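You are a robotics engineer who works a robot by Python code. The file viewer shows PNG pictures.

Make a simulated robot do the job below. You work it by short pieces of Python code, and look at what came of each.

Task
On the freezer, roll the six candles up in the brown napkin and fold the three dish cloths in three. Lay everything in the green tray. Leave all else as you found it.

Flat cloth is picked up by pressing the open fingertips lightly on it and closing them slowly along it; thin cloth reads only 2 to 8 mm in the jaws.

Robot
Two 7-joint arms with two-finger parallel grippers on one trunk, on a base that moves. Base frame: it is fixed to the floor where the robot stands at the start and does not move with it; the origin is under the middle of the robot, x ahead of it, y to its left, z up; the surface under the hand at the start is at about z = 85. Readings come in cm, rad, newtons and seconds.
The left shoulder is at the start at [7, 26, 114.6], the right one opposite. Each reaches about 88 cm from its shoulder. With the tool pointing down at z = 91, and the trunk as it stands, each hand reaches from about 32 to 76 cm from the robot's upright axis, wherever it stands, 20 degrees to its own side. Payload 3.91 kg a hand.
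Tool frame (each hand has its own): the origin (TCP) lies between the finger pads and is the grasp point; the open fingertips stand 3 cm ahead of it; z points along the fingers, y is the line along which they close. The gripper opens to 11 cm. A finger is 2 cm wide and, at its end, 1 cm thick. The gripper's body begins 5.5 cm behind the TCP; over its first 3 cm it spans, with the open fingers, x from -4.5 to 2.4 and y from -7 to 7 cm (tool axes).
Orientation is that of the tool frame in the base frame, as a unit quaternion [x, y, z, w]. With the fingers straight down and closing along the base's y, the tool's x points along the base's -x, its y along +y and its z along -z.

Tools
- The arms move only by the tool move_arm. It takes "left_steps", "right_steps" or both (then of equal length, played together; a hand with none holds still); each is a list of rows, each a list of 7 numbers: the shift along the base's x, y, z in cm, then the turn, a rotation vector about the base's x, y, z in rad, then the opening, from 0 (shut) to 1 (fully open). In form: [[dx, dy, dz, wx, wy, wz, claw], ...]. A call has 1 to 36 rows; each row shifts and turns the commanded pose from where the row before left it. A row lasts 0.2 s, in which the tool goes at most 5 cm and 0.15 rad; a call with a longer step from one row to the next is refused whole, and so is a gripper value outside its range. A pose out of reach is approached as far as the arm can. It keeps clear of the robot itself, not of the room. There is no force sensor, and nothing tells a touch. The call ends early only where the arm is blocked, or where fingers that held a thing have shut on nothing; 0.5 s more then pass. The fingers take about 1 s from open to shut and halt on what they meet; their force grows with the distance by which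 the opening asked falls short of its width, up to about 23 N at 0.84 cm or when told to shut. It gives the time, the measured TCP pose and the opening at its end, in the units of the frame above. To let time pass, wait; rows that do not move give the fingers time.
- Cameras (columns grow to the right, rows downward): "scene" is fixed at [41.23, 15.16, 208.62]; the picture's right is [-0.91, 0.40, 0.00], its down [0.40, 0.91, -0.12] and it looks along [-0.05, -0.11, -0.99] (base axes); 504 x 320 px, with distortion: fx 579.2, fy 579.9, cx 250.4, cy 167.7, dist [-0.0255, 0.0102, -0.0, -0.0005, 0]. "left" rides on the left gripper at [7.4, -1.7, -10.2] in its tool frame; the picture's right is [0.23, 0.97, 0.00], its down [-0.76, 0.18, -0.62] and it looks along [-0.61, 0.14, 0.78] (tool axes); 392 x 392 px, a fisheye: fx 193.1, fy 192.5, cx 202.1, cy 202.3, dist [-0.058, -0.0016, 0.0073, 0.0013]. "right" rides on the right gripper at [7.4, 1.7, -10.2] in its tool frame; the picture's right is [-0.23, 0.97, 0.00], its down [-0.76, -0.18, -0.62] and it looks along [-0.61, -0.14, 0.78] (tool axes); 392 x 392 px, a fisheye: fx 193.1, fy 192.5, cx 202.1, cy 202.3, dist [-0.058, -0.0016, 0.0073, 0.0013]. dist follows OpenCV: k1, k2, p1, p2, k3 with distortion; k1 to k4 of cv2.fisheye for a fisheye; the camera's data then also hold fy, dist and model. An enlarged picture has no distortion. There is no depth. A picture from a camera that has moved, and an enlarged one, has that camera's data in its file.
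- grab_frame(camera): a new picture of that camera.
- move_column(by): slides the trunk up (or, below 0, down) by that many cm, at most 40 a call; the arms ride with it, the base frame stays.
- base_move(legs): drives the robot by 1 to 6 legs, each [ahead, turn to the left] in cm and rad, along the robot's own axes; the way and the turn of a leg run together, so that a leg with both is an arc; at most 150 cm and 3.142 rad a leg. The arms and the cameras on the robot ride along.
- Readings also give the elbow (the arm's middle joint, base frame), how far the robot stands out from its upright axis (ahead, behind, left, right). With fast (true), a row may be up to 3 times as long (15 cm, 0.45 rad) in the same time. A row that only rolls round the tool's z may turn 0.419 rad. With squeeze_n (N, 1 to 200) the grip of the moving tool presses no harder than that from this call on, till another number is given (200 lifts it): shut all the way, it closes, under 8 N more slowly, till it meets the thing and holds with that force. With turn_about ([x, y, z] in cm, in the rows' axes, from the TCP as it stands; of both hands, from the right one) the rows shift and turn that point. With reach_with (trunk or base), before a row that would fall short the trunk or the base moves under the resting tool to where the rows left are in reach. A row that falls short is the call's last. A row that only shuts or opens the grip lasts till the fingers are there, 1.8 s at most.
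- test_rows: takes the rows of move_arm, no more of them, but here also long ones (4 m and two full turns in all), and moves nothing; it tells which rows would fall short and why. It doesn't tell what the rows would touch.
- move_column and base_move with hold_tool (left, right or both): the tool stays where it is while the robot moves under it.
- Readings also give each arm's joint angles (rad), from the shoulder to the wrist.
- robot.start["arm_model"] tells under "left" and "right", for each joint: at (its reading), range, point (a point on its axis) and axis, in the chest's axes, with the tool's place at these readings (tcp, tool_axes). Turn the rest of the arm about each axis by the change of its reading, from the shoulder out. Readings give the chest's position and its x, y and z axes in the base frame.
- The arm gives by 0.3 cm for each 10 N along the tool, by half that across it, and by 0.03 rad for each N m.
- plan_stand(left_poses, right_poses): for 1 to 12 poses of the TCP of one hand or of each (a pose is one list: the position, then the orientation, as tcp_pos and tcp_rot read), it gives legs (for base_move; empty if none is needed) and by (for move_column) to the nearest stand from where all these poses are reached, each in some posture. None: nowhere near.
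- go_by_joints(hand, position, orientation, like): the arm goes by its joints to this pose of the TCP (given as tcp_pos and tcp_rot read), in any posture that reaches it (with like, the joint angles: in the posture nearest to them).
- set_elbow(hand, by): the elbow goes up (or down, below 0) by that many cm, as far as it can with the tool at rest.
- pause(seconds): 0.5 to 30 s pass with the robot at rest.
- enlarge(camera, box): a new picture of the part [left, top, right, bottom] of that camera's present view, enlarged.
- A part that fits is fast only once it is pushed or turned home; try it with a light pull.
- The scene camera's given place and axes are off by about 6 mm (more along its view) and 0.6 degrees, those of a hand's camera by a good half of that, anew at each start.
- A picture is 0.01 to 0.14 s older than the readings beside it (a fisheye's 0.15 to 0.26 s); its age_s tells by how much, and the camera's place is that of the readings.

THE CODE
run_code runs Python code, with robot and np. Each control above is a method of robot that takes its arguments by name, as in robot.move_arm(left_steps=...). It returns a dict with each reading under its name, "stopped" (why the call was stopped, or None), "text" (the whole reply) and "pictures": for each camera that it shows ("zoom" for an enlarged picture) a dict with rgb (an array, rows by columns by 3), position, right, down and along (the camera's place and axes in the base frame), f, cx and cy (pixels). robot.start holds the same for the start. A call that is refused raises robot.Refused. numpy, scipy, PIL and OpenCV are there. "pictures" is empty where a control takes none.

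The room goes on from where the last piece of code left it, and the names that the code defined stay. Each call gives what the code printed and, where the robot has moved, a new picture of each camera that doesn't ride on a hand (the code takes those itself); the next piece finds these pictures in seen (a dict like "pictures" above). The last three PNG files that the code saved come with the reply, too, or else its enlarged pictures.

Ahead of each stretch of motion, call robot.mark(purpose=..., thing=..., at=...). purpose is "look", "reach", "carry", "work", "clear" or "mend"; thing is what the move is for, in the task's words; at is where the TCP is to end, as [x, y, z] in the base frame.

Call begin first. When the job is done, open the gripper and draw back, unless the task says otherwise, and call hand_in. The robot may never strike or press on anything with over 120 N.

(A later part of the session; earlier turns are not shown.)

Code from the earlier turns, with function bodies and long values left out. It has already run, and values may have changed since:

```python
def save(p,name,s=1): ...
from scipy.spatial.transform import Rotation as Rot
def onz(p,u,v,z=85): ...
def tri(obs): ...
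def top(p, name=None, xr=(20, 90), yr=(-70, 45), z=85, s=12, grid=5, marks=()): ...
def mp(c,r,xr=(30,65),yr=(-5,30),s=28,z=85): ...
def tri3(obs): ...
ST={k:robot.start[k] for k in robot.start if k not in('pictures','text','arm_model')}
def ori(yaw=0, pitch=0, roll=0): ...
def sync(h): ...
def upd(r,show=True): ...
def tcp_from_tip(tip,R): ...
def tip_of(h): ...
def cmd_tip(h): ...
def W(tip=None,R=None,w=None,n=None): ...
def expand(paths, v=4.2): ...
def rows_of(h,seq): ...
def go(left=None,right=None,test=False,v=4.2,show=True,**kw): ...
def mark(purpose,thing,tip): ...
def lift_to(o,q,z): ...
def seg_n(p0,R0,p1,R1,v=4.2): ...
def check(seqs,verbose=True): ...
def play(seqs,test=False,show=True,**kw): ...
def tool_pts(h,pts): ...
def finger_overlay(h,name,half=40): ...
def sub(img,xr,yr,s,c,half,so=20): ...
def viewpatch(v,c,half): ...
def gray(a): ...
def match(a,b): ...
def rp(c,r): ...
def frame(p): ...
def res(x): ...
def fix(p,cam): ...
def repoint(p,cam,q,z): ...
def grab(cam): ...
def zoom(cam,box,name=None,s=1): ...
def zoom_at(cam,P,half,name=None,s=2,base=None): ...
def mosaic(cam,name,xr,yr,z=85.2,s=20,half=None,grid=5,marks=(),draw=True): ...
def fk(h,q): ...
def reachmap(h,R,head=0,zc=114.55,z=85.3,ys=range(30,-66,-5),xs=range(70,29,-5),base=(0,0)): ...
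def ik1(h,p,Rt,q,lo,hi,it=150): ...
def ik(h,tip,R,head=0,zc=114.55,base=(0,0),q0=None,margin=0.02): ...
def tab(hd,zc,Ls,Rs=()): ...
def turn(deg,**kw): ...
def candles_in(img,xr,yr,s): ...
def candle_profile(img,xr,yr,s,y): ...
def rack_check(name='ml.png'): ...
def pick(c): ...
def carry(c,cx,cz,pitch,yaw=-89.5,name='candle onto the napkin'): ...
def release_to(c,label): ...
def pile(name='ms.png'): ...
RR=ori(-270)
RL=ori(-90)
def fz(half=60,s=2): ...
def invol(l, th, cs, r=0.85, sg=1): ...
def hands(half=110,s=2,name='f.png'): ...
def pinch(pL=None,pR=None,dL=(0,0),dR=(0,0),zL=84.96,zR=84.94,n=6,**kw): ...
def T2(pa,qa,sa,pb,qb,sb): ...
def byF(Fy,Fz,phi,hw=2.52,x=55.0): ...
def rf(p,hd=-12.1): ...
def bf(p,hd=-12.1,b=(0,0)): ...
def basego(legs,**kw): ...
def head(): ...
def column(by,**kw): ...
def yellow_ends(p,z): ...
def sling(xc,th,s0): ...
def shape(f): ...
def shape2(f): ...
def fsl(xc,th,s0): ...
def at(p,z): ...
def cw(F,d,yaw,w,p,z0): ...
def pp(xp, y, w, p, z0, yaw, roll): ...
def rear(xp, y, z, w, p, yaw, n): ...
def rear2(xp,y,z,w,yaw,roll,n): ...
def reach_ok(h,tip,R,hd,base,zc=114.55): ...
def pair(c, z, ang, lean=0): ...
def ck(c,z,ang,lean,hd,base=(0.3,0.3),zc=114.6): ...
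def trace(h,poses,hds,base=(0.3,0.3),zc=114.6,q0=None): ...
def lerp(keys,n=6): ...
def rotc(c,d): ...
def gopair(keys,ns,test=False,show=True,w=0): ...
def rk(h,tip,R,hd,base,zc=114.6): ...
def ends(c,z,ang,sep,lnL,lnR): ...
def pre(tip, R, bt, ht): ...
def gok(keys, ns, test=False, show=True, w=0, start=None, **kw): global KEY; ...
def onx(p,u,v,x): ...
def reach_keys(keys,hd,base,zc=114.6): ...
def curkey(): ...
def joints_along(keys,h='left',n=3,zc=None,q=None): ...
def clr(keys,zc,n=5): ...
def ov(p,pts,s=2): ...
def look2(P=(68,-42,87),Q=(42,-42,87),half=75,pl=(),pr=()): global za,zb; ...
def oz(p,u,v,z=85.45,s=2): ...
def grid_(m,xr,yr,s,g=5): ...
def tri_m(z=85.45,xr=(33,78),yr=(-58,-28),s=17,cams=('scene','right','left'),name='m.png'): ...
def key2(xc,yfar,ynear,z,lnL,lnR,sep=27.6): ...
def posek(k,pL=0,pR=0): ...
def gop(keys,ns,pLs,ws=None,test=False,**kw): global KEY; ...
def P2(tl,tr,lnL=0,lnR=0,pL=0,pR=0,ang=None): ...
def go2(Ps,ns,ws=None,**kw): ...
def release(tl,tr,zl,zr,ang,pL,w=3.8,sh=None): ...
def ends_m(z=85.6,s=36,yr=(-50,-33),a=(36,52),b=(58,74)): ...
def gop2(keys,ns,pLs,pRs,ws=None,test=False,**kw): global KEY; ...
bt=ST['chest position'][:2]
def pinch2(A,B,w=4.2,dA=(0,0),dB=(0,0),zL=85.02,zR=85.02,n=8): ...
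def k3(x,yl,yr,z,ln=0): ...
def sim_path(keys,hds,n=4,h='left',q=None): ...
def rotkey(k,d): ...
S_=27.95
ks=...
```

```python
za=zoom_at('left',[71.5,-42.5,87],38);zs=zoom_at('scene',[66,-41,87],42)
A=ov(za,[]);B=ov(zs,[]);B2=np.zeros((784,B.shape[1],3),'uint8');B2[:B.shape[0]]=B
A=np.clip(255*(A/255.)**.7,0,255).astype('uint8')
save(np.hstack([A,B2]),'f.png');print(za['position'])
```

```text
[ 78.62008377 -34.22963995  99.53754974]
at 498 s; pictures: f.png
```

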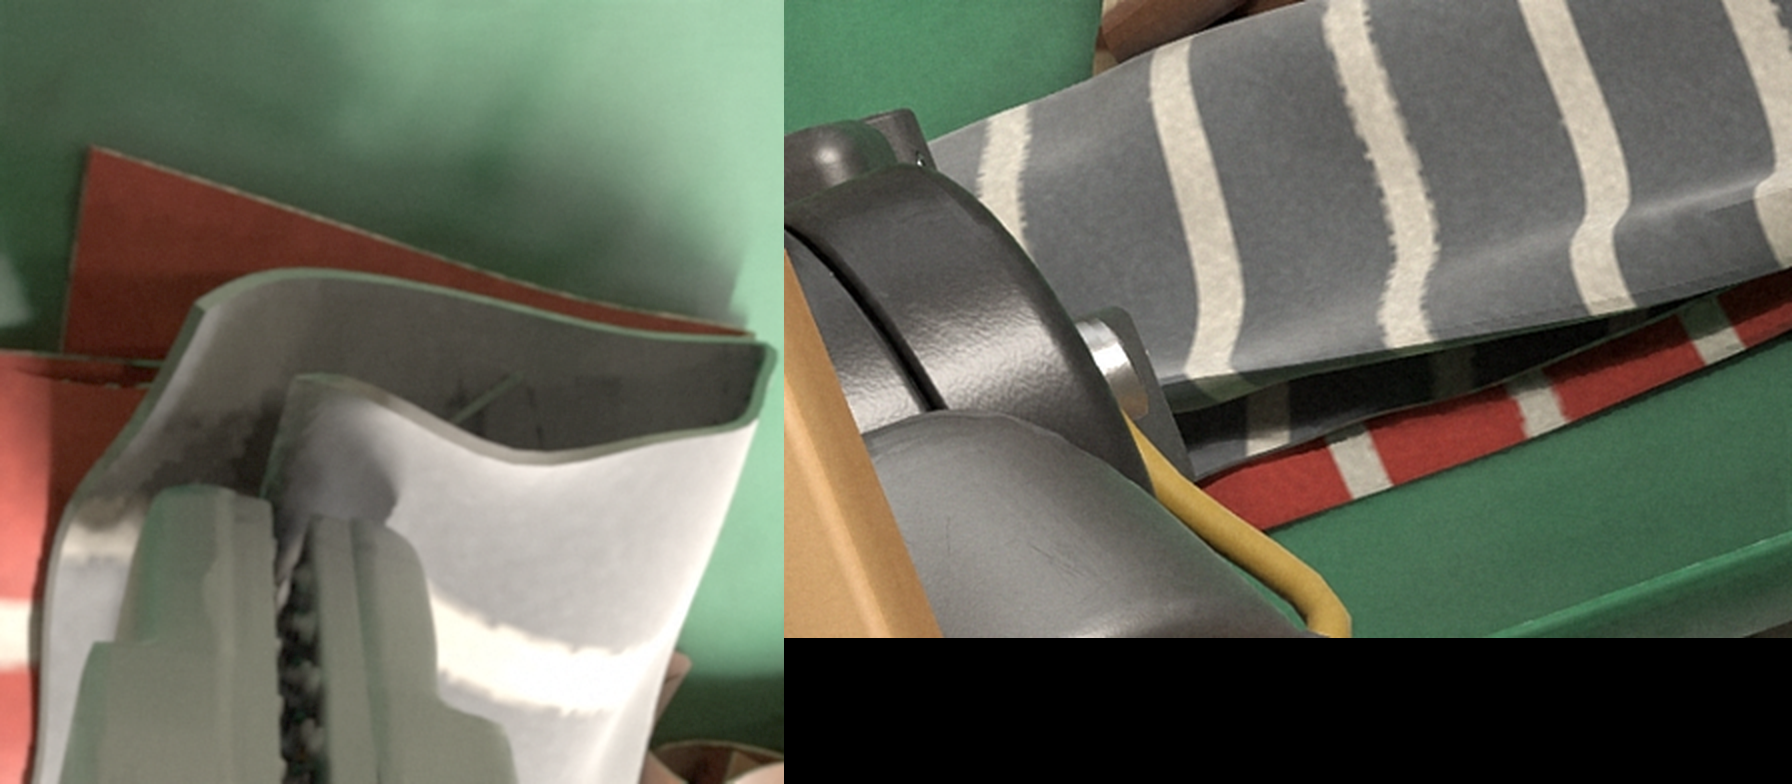

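```python
mark('clear','grey dish cloth',(56.6,-37,91))
ks=[key2(56.65,-39.6,-36.7,87.7,22,5,S_),key2(56.75,-38.0,-35.6,87.9,20,4,S_),key2(56.75,-38.0,-35.6,91.2,18,2,S_)]
if gop2(ks,[4,3,2],[0]*3,[-4,-4,-4],ws=[2.6,2.6,3],test=True):
    gop2(ks,[4,3,2],[0]*3,[-4,-4,-4],ws=[2.6,2.6,3])
    look2((70,-43,86),(41,-41,86),70);tri_m(z=86.6)
```

```text
9 rows: every row is in reach
t 500.3 stop: None
  left [70.81, -37.09, 94.08] cmd [ 70.75 -37.08  94.05] dang 0.003 w 3.02 elb [57.2, -8.4, 120.4] q [ 2.04  0.52 -2.18  1.16 -1.05  0.58 -0.14]
  right [42.64, -35.59, 94.21] cmd [ 42.63 -35.48  94.19] dang 0.002 w 3.02 elb [19.01, -45.6, 124.2] q [ 2.13 -0.34 -1.85  1.34 -1.22  0.54  2.6 ]
at 500 s; pictures: scene, f.png, m.png
```

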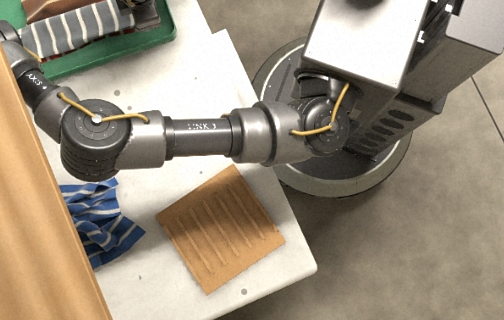

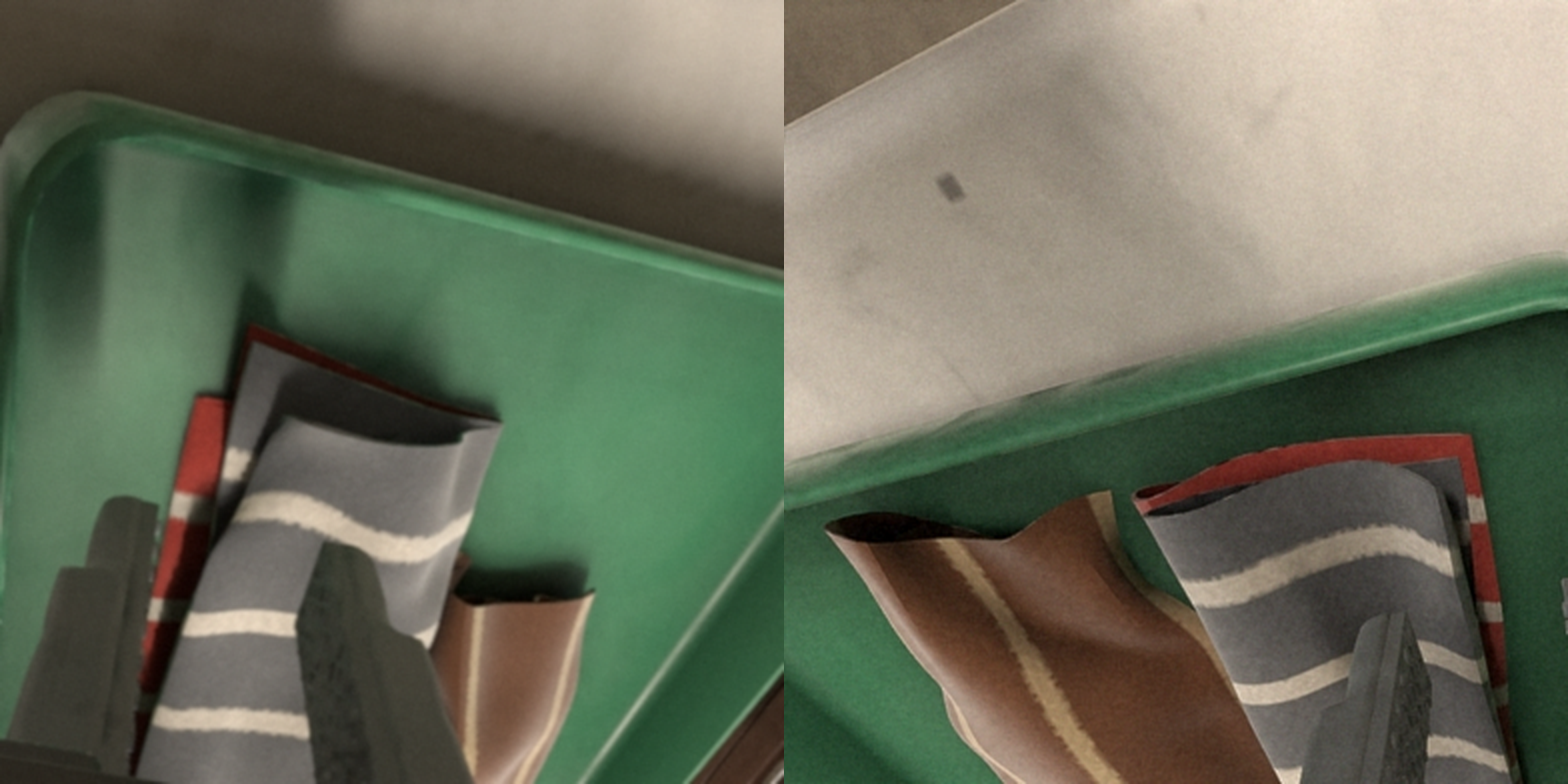

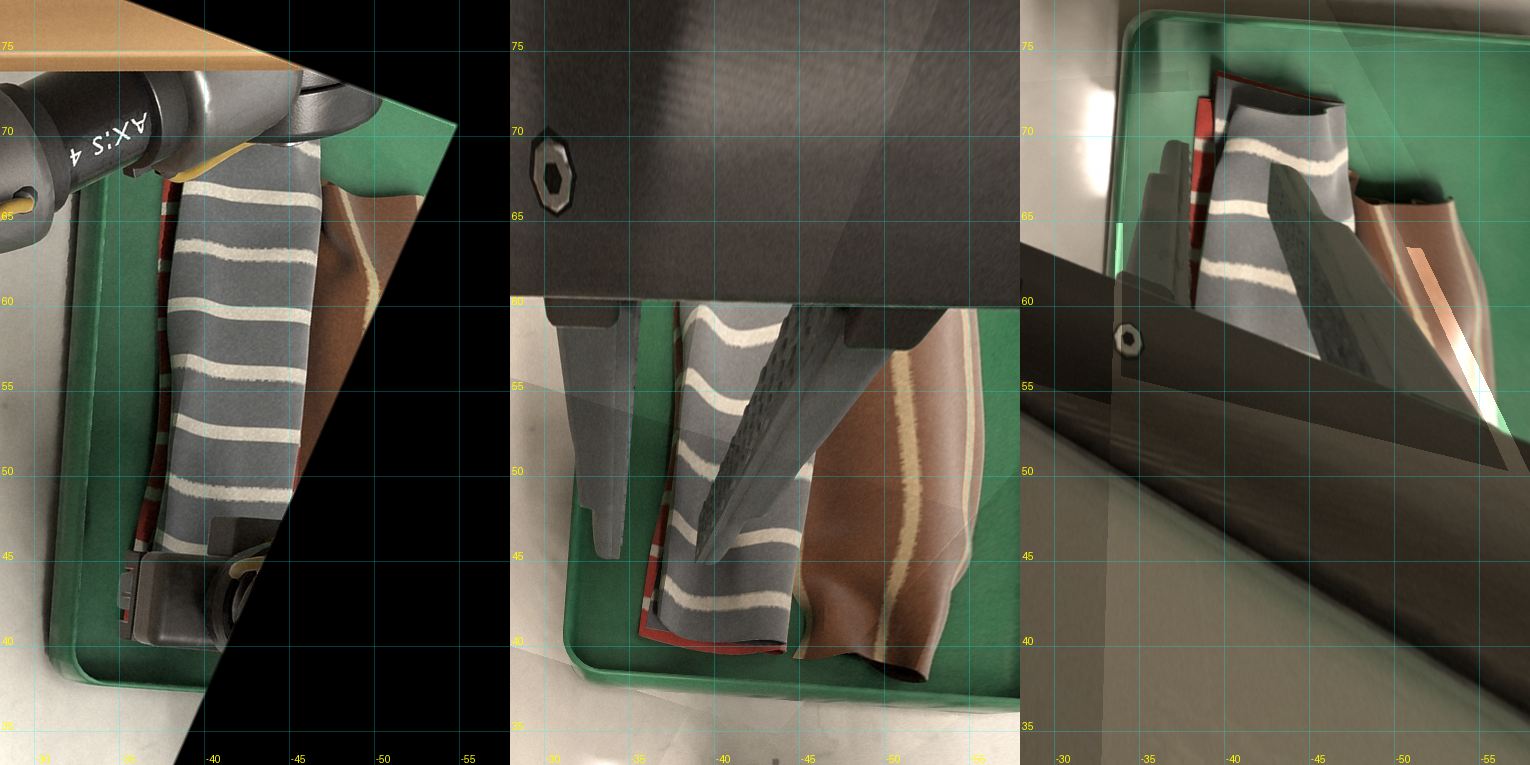

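```python
tl,tr=cmd_tip('left'),cmd_tip('right')
pl_=(55,-16,92.5);pr_=(43,-36.5,92.8)
print(rk('left',pl_,RL,2,bt,106.5),rk('right',pr_,ori(-335,-4),2,bt,106.5))
q=np.array(ST['left_joint angles']);e,q=ik('left',np.array(pl_),RL,head(),106.5,bt,q0=q);print(e,Rot.from_euler('z',head(),degrees=True).apply(fk('left',q)[2][3])+ST['chest position'])
L=[W(tl+(np.array(pl_)-tl)*.1+[0,0,1.2],None,None,1),W(pl_,RL,4.2,11)];R_=[W(tr+[0,0,1.2],None,None,1),W(pr_,ori(-335,-4),4.2,11)]
if go(L,R_,test=True):
    mark('reach','blue dish cloth',(63,3,87))
    go(L,R_)
    basego([[0,2-head()]],hold_tool='both');print(tip_of('left'),tip_of('right'))
    mosaic('scene','m.png',(54,76),(-18,12),z=85.2,s=38,half=45)
```

```text
0.0 0.0
4.019143767605238e-05 [ 56.92987005   8.07603002 122.8582748 ]
13 rows: every row is in reach
t 503.4 stop: None
  left [54.97, -16.04, 95.57] cmd [ 55.  -16.   95.5] dang 0.004 w 4.03 elb [55.7, 8.1, 125.1] q [ 2.43  0.87 -2.2   2.18 -1.33  0.46  1.97]
  right [42.77, -36.62, 95.72] cmd [ 42.79 -36.5   95.79] dang 0.004 w 4.21 elb [17.8, -45.9, 125.9] q [ 2.19 -0.31 -1.92  1.35 -1.11  0.63  2.09]
base [0.14, -12.03, 0.034] None [0.08, -12.24, 106.59] 1.82
[ 54.94576873 -16.26727623  92.51002997] [ 42.85981391 -36.8245528   92.68806882]
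at 511 s; pictures: scene, m.png
```

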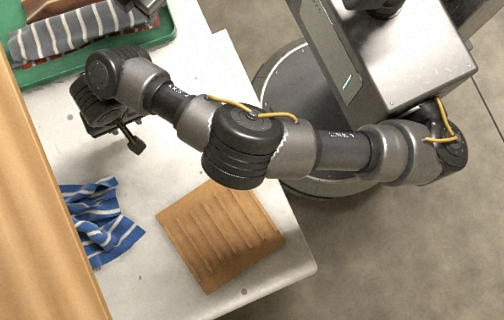

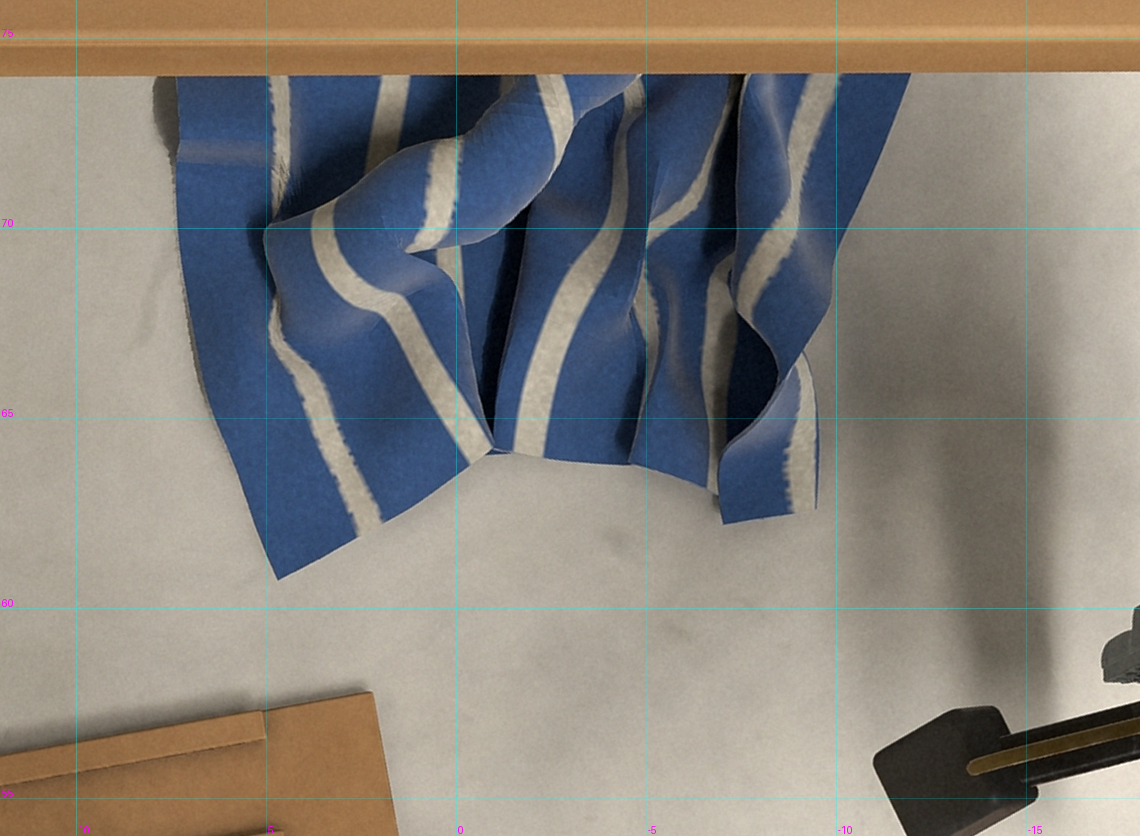

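```python
zs0=zoom_at('scene',[65,-8,86],42);save(ov(zs0,[]),'z.png')
L=[W((58,0,92),RL,4.2,5),W((61,7,90),RL,4.2,4)];R_=[W((54,-22,92.5),ori(-295,-2),3.5,5),W((64.5,-7,90),RR,3,4)]
if go(L,R_,test=True):
    go(L,R_)
    zb=zoom_at('right',[65,-8,86],50);za=zoom_at('left',[65,-6,86],60)
    save(np.hstack([ov(za,[]),ov(zb,[])]),'f.png');print(zb['position'])
```

```text
10 rows: right hand would fall short: row 10 (row 10: the arm would meet the robot's body; short by 1.3 cm and 0.035 rad; no clear posture reaches the last pose from here; it does with the base 20.0 cm ahead and 0.0 to the left and the trunk moved by 15.0; with reach_with the robot looks for a place from which the rows are in reach)
at 511 s; pictures: scene, z.png
```

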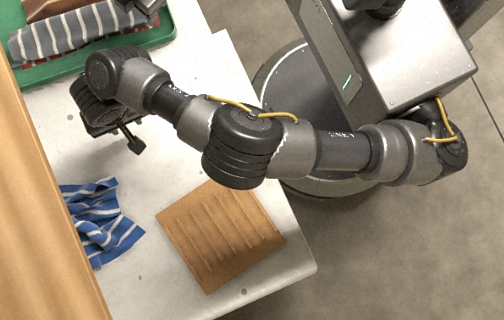

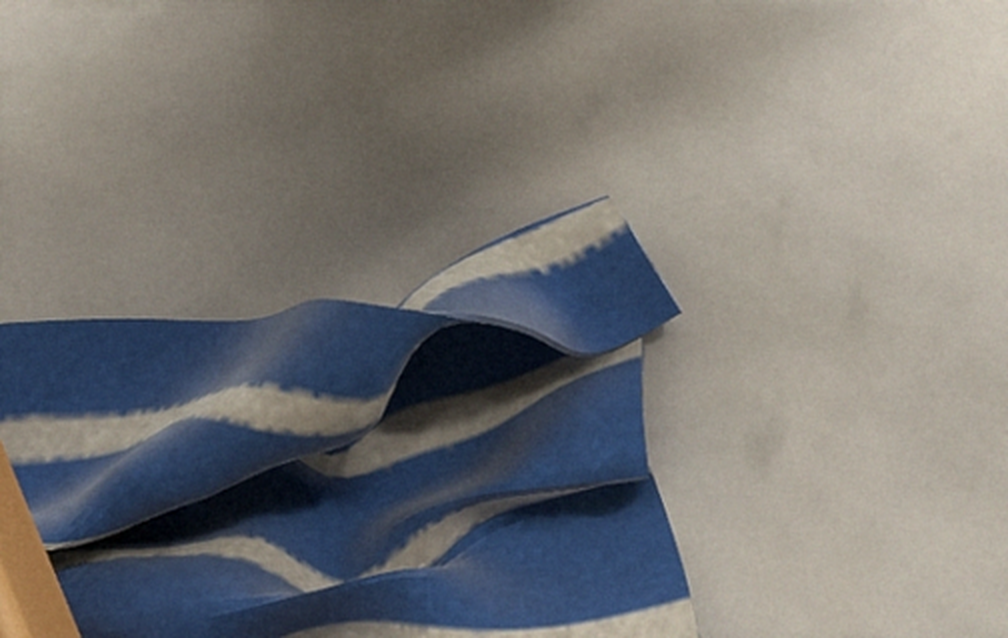

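```python
for ro in (5,9):
    Rr=ori(-270,0,ro)
    L=[W((58,0,92),RL,4.2,5),W((61,7,90),RL,4.2,4),W(),W(),W((62.8,2.6,85.1),RL,4.2,3)]
    R_=[W((54,-22,92.5),ori(-295,-2),3.5,5),W((64.5,-7,90),Rr,3,4),W((66,-6.5,85.5),Rr,0,2),W((65,-12.5,85.5),RR,0,4),W((65.3,-10.4,85.1),RR,4,3)]
    print(ro,go(L,R_,test=True))
```

```text
19 rows: every row is in reach
5 True
19 rows: every row is in reach
9 True
at 511 s; pictures: scene
```

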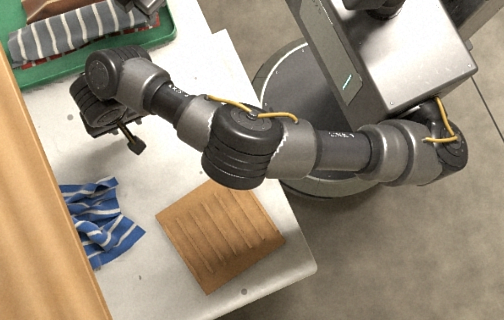

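```python
Rr=ori(-270,0,5)
L=[W((58,0,92),RL,4.2,5),W((61,7,90),RL,4.2,4)];R_=[W((54,-22,92.5),ori(-295,-2),2,5),W((65,-7,90),Rr,0,4)]
go(L,R_)
zb=zoom_at('right',[65,-8,86],45);za=zoom_at('left',[65,-6,86],50)
save(np.hstack([ov(za,[]),ov(zb,[])]),'f.png');print(zb['position'],za['position'])
```

```text
t 514.3 stop: None
  left [61.0, 6.99, 93.0] cmd [61.  7. 93.] dang 0.004 w 4.03 elb [39.5, 19.3, 124.0] q [ 2.1   0.18 -2.25  1.32 -1.15  0.64  1.07]
  right [64.99, -7.38, 92.98] cmd [65.   -7.26 92.99] dang 0.004 w 0.0 elb [40.2, -21.8, 118.0] q [ 1.98 -0.36 -2.48  0.67 -0.97  1.08  1.27]
[ 63.50378563 -15.80350252 102.14967194] [ 58.8367946   14.59196936 103.92832424]
at 514 s; pictures: scene, f.png
```

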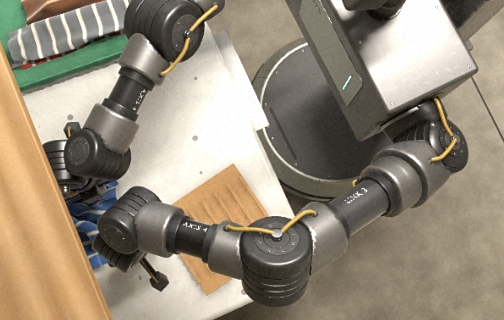

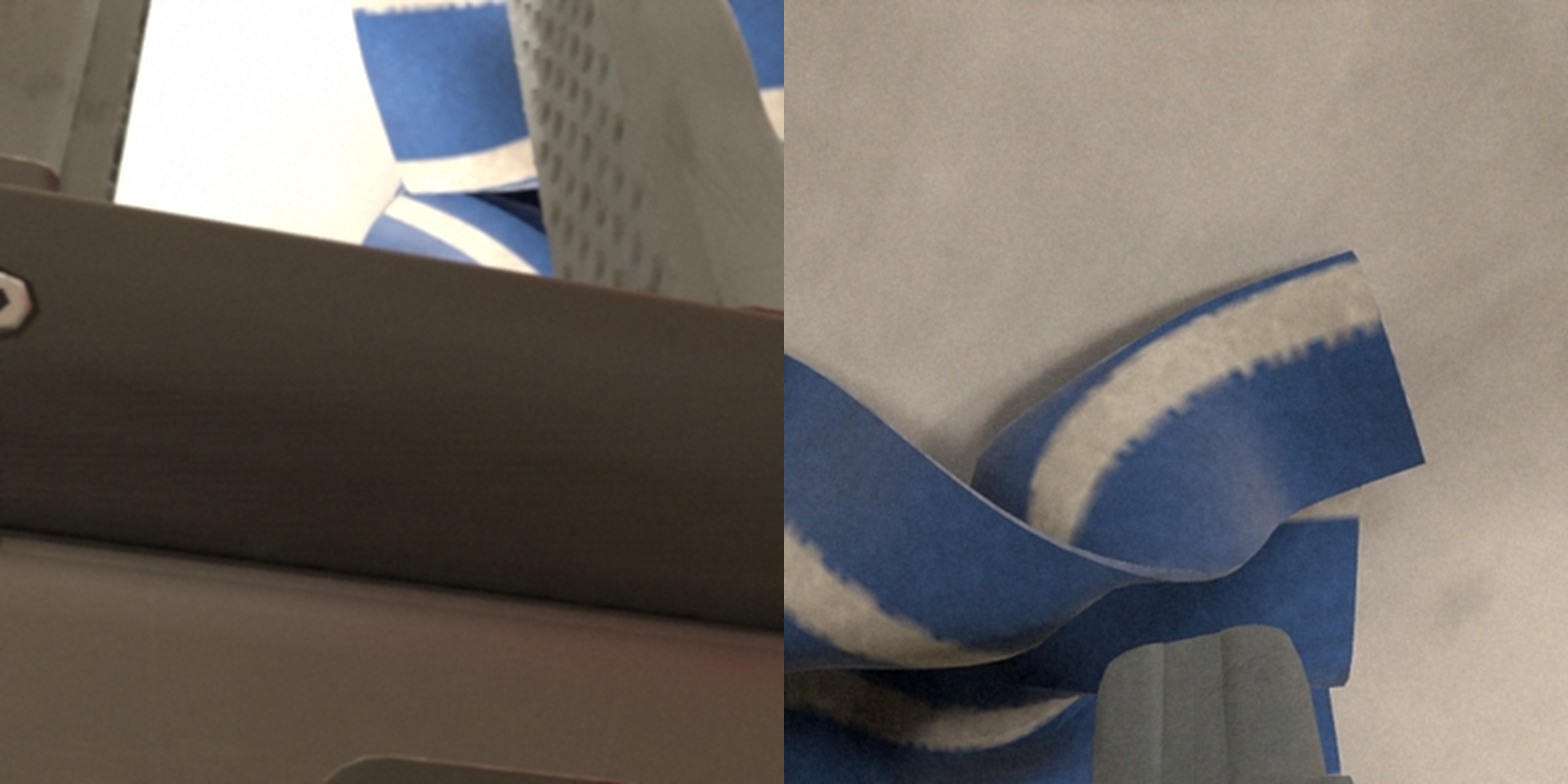

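```python
print('corner',T2(zs0,(681,313),2,zb,(1425-784,462),2))
print('fold end',T2(zs0,(607,196),2,zb,(1353-784,251),2))
print('arch',T2(zs0,(450,316),2,zb,(1130-784,574),2))
print('edge',T2(zs0,(577,355),2,zb,(1278-784,524),2))
print('ridge',T2(zs0,(648,478),2,zb,(1348-784,684),2))
```

```text
corner (array([62.1 , -6.9 , 85.76]), [0.0, 0.0])
fold end (array([62.6 , -9.46, 85.25]), [0.0, 0.0])
arch (array([65.45, -7.94, 88.68]), [0.18, 0.18])
edge (array([63.99, -6.84, 86.38]), [0.05, 0.05])
ridge (array([63.56, -4.32, 86.54]), [0.03, 0.03])
at 514 s; pictures: none, as the robot has not moved
```

```python
mark('work','blue dish cloth',(64.3,-12.8,85.6))
Rr=ori(-270,0,7)
R_=[W((64.6,-5.3,88.3),Rr,0,1),W((64.5,-5.4,85.85),Rr,0,2),W((64.5,-6.6,86.2),Rr,0,1),W((64.4,-8.3,86.8),ori(-270,0,5),0,1),W((64.3,-10.0,86.2),ori(-270,0,3),0,1),W((64.2,-11.0,85.5),RR,0,1),W((64.2,-13.2,85.5),RR,0,2),W((64.8,-12,88.3),RR,2,2)]
L=[W((61,8,90),RL,4.2,1)]
if go(L,R_,test=True):
    go(L,R_)
    zb=zoom_at('right',[65,-9,86],60);save(ov(zb,[]),'f.png')
    s=44;save(grid_(mosaic('right',None,(58,73),(-18,-3),z=85.15,s=s,half=35,draw=False),(58,73),(-18,-3),s,1),'m.png')
```

```text
11 rows: every row is in reach
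t 517.7 stop: None
  left [60.97, 7.99, 92.98] cmd [61.  8. 93.] dang 0.004 w 4.03 elb [39.4, 20.1, 124.0] q [ 2.1   0.2  -2.25  1.33 -1.15  0.64  1.05]
  right [64.77, -12.02, 91.22] cmd [ 64.8 -12.   91.3] dang 0.004 w 2.02 elb [41.2, -24.4, 118.8] q [ 1.98 -0.28 -2.43  0.8  -1.07  0.94  1.19]
at 518 s; pictures: scene, f.png, m.png
```

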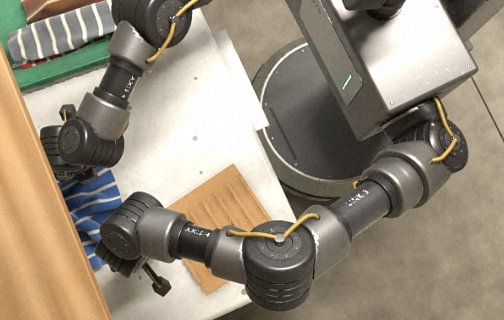

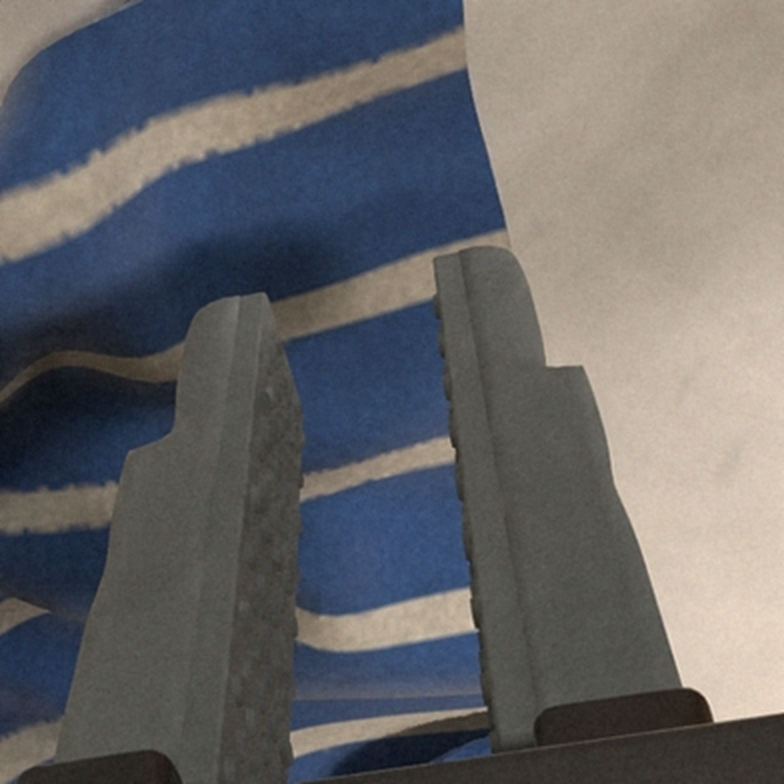

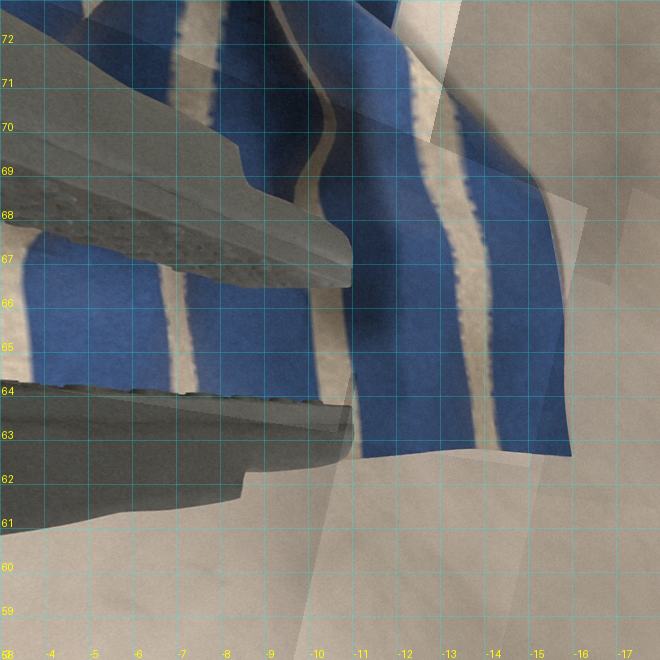

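```python
mark('reach','blue dish cloth',(64.1,3.8,85))
RLb=ori(-90+22)
L=[W((64.0,3.8,87.6),RLb,4.2,4)];R_=[W((65.4,-13.8,87.6),RR,4.2,4)]
if go(L,R_,test=True):
    go(L,R_)
    s=44
    m1=grid_(mosaic('left',None,(57,71),(-4,10),z=85.15,s=s,half=35,draw=False),(57,71),(-4,10),s,1)
    m2=grid_(mosaic('right',None,(57,71),(-20,-6),z=85.15,s=s,half=35,draw=False),(57,71),(-20,-6),s,1)
    save(np.hstack([m1,m2]),'m.png')
```

```text
4 rows: every row is in reach
t 519.0 stop: None
  left [63.96, 3.79, 90.59] cmd [64.   3.8 90.6] dang 0.005 w 4.03 elb [41.7, 14.7, 120.2] q [ 1.99  0.06 -2.22  1.07 -1.22  0.66  1.34]
  right [65.41, -13.76, 90.58] cmd [ 65.4 -13.8  90.6] dang 0.004 w 4.25 elb [41.7, -25.7, 118.6] q [ 1.97 -0.25 -2.43  0.82 -1.06  0.92  1.17]
at 519 s; pictures: scene, m.png
```

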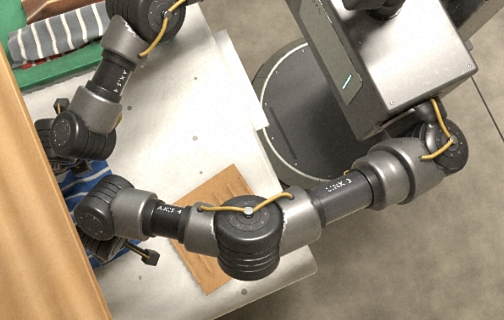

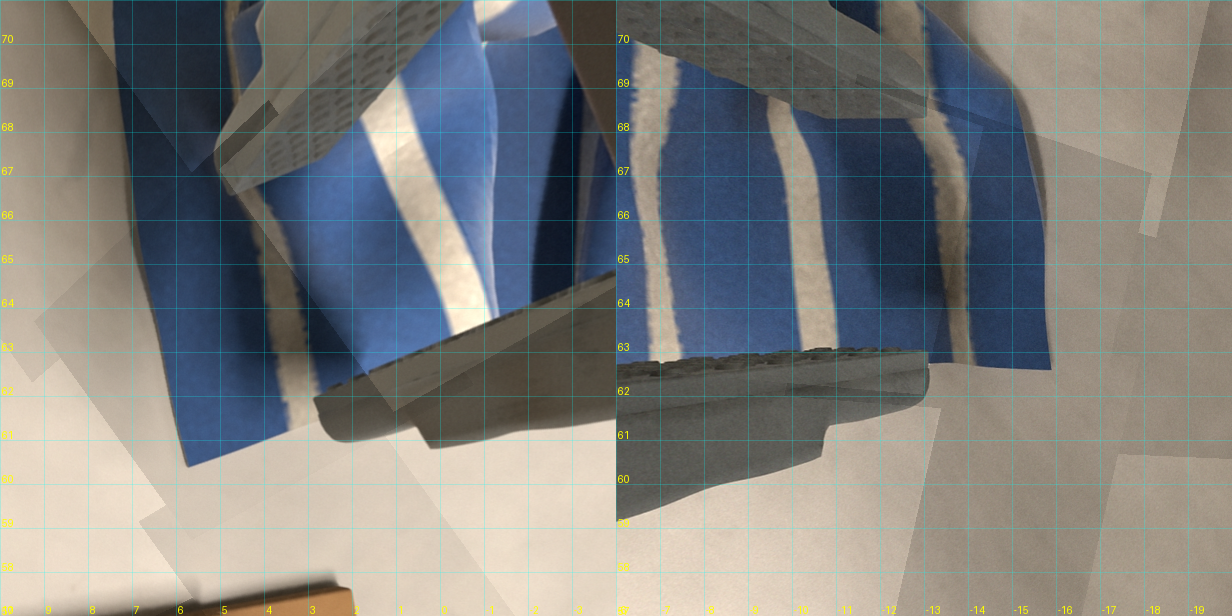

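```python
pinch2((63.75,4.5),(65.45,-13.7),4.2,(0.28,0.1),(0.3,0),zL=85.04,zR=85.04)
hands(90)
```

```text
t 523.7 stop: None
  left [63.94, 4.51, 88.22] cmd [64.03  4.6  88.04] dang 0.005 w 0.25 elb [42.2, 15.8, 118.7] q [ 1.94  0.08 -2.2   1.09 -1.2   0.61  1.35]
  right [65.7, -13.72, 88.16] cmd [ 65.75 -13.7   88.04] dang 0.006 w 0.25 elb [42.2, -25.6, 116.9] q [ 1.92 -0.25 -2.43  0.8  -1.05  0.88  1.17]
[63.93330579  4.50004267 85.22002399] [ 65.71697296 -13.72002401  85.16004801]
at 524 s; pictures: scene, f.png
```

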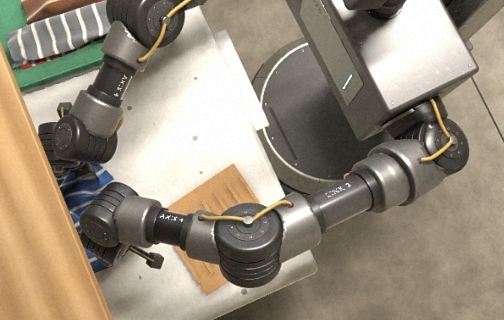

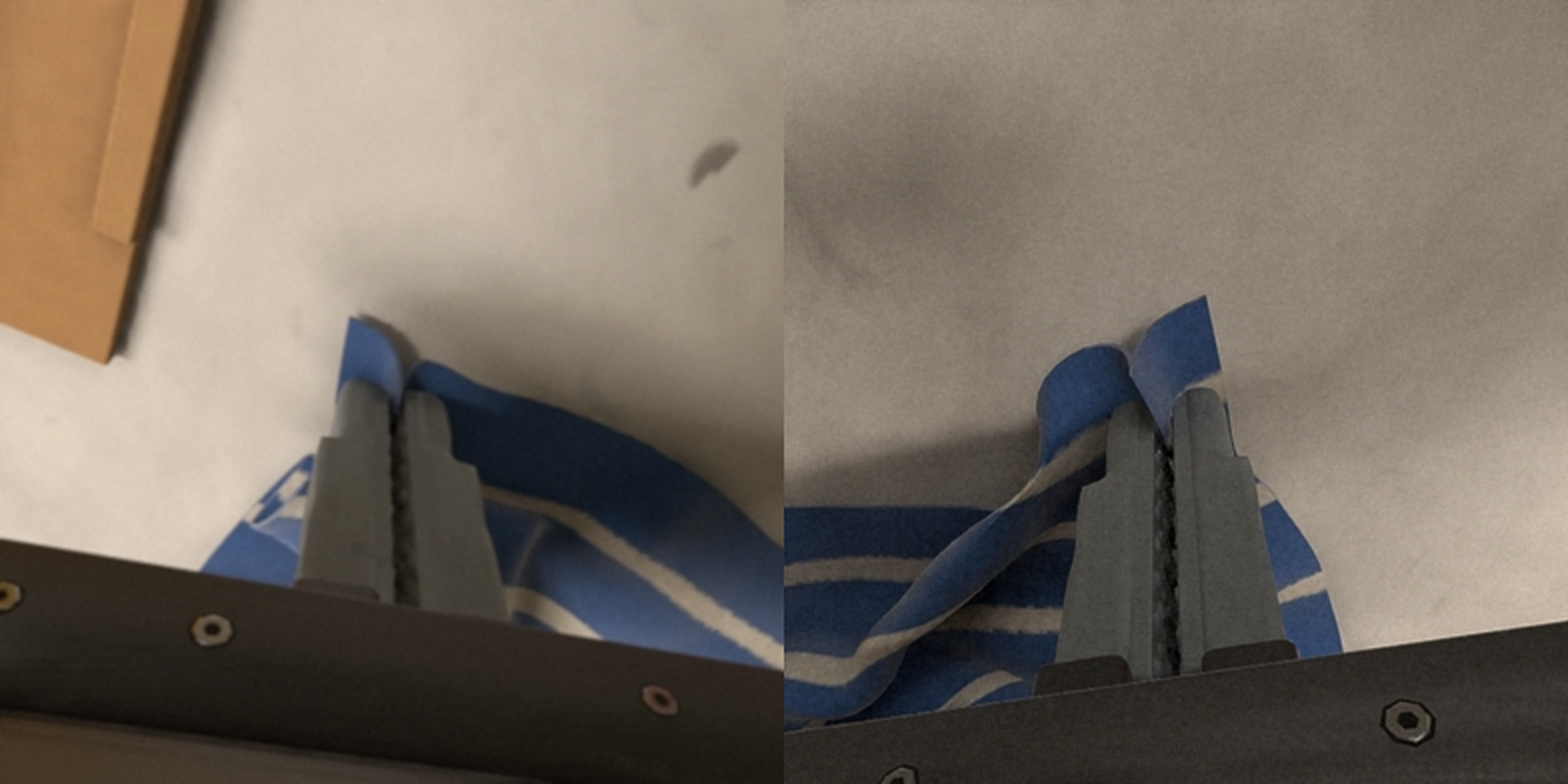

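```python
mark('work','blue dish cloth',(50,-16,86))
E=lambda ln:ends((0,0),0,90,1,ln,ln)
L=[W((63.2,2.8,89.5),ori(-80),0,2),W((62.5,-1.0,96),E(10)[0][1],0,3),W((61,-2.0,101),E(16)[0][1],0,3)]
R_=[W((64.3,-17,89.5),RR,0,2),W((62.5,-25.5,96),E(10)[1][1],0,3),W((61,-29.2,101),E(16)[1][1],0,3)]
if go(L,R_,test=True):
    go(L,R_);KEY=curkey();print(KEY)
    a=grab('left');b=grab('right');save(np.hstack([a['rgb'],b['rgb']]),'f.png',2)
    mosaic('scene','m.png',(40,76),(-38,10),z=85.2,s=20)
```

```text
8 rows: every row is in reach
t 525.8 stop: None
  left [60.11, -2.05, 103.91] cmd [ 60.17  -2.   103.88] dang 0.002 w 0.25 elb [35.8, 15.7, 130.3] q [ 2.28  0.09 -2.06  1.42 -1.19  0.49  1.29]
  right [60.19, -29.13, 103.85] cmd [ 60.17 -29.2  103.88] dang 0.003 w 0.25 elb [35.7, -46.4, 131.0] q [ 2.34  0.31 -2.14  1.59 -1.17  0.45  1.27]
[ 61.  -15.6 101.   90.   27.2  16.   16. ]
at 526 s; pictures: scene, f.png, m.png
```

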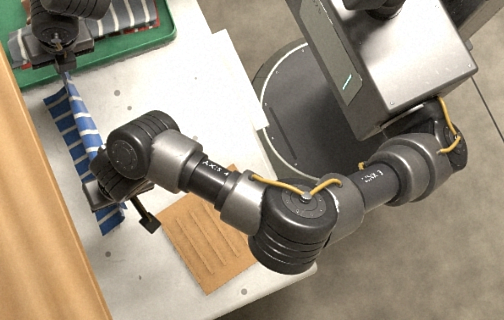

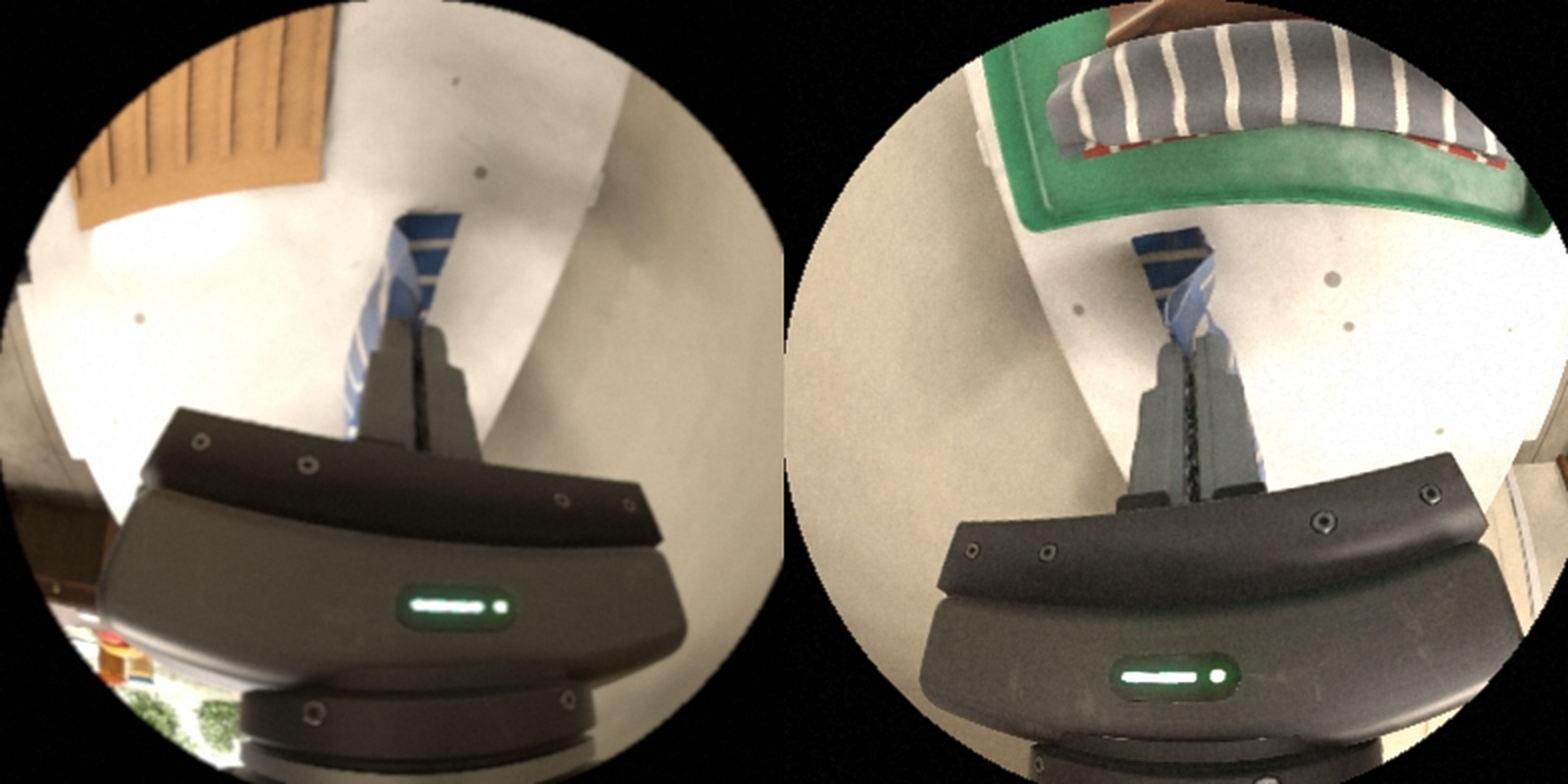

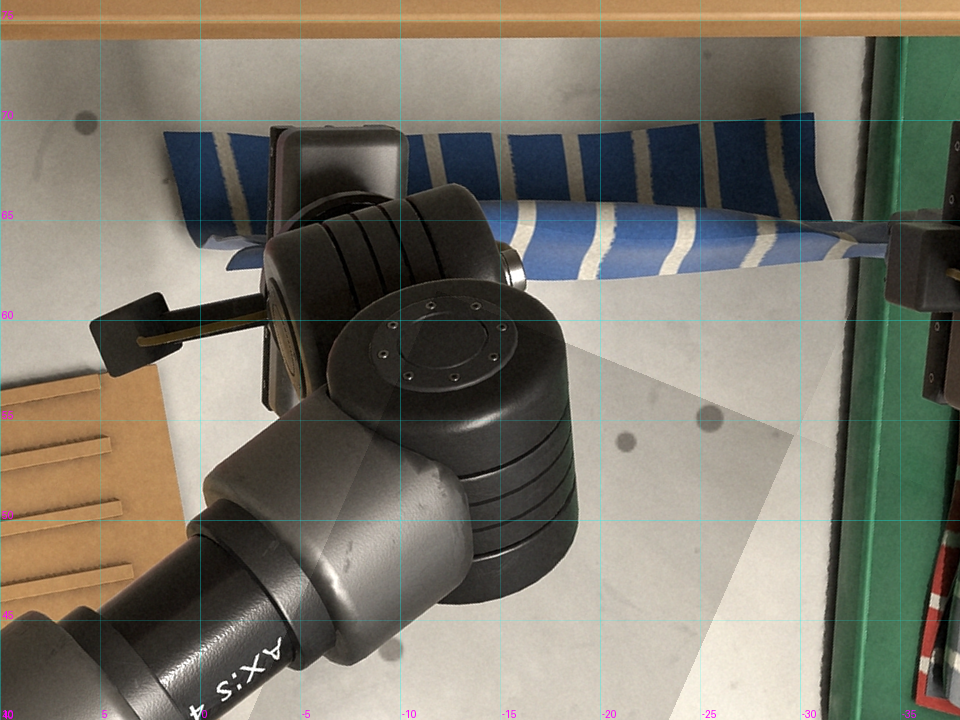

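```python
ks=[k3(54,-2.4,-29.3,94.5,8),k3(48.0,-2.7,-29.2,88.6,0),k3(48.0,-2.7,-29.2,87.6,0),k3(49.5,-2.7,-29.2,85.8,0)]
gok(ks,[3,3,1,2],start=KEY)
hands(100)
mosaic('scene','m.png',(40,76),(-38,10),z=85.2,s=20)
```

```text
t 528.7 stop: None
  left [49.47, -2.79, 88.8] cmd [49.5 -2.7 88.8] dang 0.002 w 0.25 elb [40.1, 18.2, 123.2] q [ 2.06  0.16 -2.01  1.8  -1.12  0.39  1.59]
  right [49.53, -29.2, 88.73] cmd [ 49.5 -29.2  88.8] dang 0.005 w 0.25 elb [39.7, -49.6, 123.8] q [ 2.11  0.41 -2.11  1.97 -1.1   0.34  1.54]
at 529 s; pictures: scene, f.png, m.png
```

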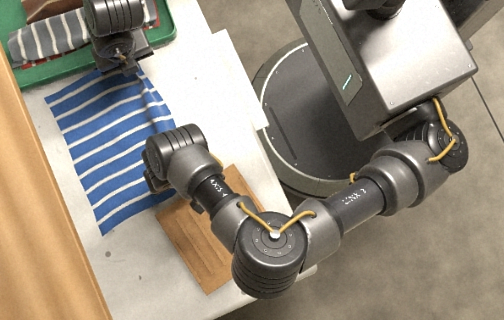

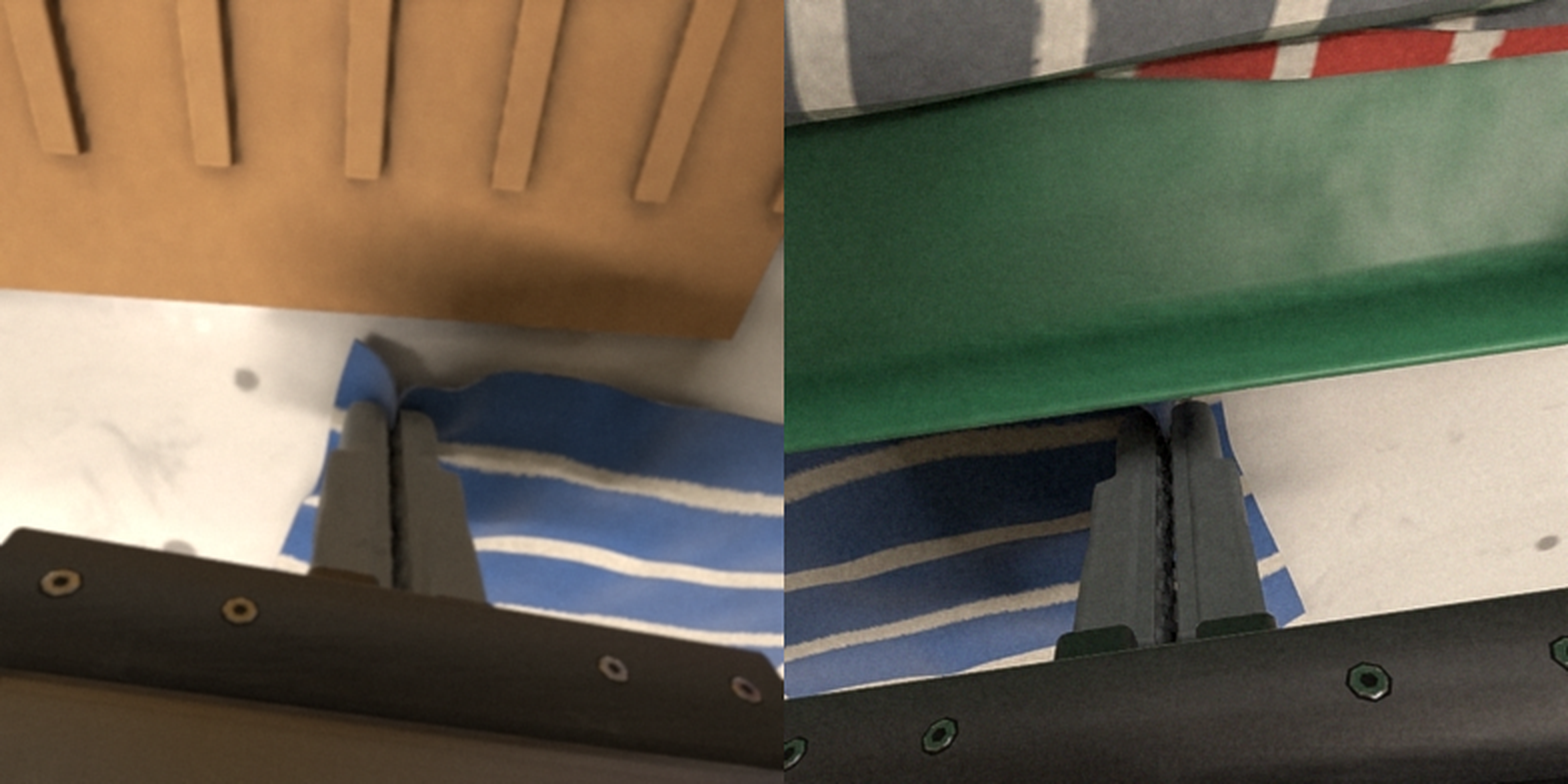

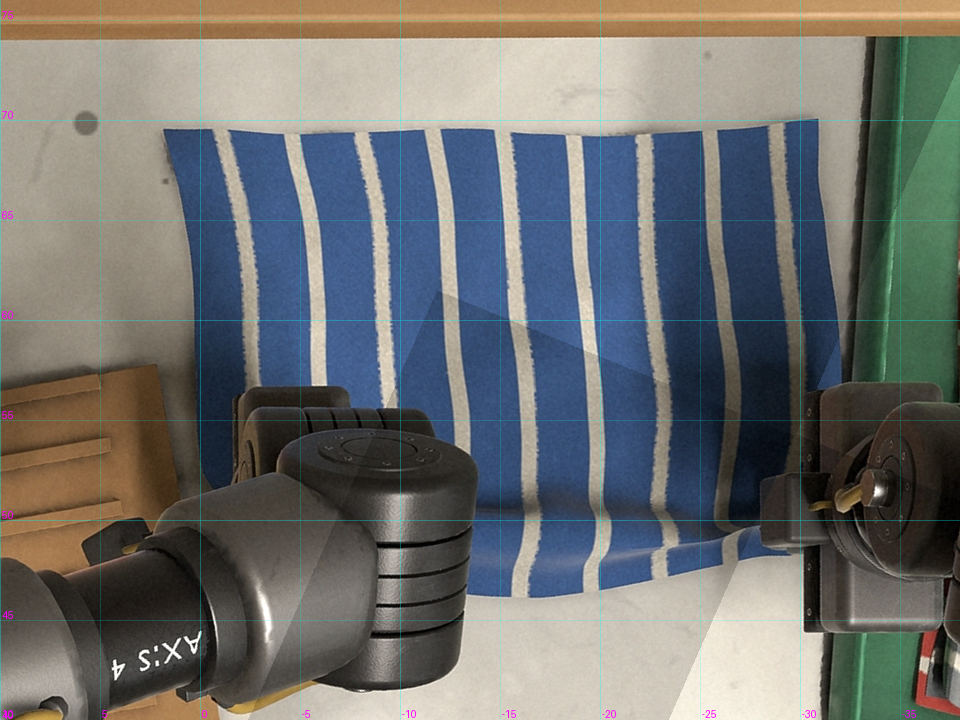

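```python
L=[W((49.4,-2.7,85.06),None,0,1),W((47.35,-2.7,85.06),None,4.1,6),W((47.35,-2.7,87.3),None,4.1,1),W((52.8,-2.4,87.3),None,4.2,2)]
R_=[W((49.4,-28.9,85.06),None,0,1),W((47.35,-28.9,85.06),None,4.1,6),W((47.35,-28.9,87.3),None,4.1,1),W((53,-29.2,87.3),None,4.2,2)]
go(L,R_)
s=36
m1=grid_(mosaic('left',None,(42,62),(-12,5),z=85.15,s=s,half=35,draw=False),(42,62),(-12,5),s,1)
m2=grid_(mosaic('right',None,(42,62),(-37,-20),z=85.15,s=s,half=35,draw=False),(42,62),(-37,-20),s,1)
save(np.hstack([m1,m2]),'f.png')
mosaic('scene','m.png',(40,73),(-36,6),z=85.2,s=24)
```

```text
t 531.3 stop: None
  left [52.79, -2.42, 90.34] cmd [52.8 -2.4 90.3] dang 0.002 w 4.07 elb [40.0, 17.4, 123.7] q [ 2.08  0.13 -2.05  1.65 -1.13  0.47  1.47]
  right [52.99, -29.17, 90.24] cmd [ 53.  -29.2  90.3] dang 0.005 w 4.1 elb [39.8, -48.3, 124.2] q [ 2.12  0.37 -2.13  1.81 -1.12  0.42  1.42]
at 531 s; pictures: scene, f.png, m.png
```

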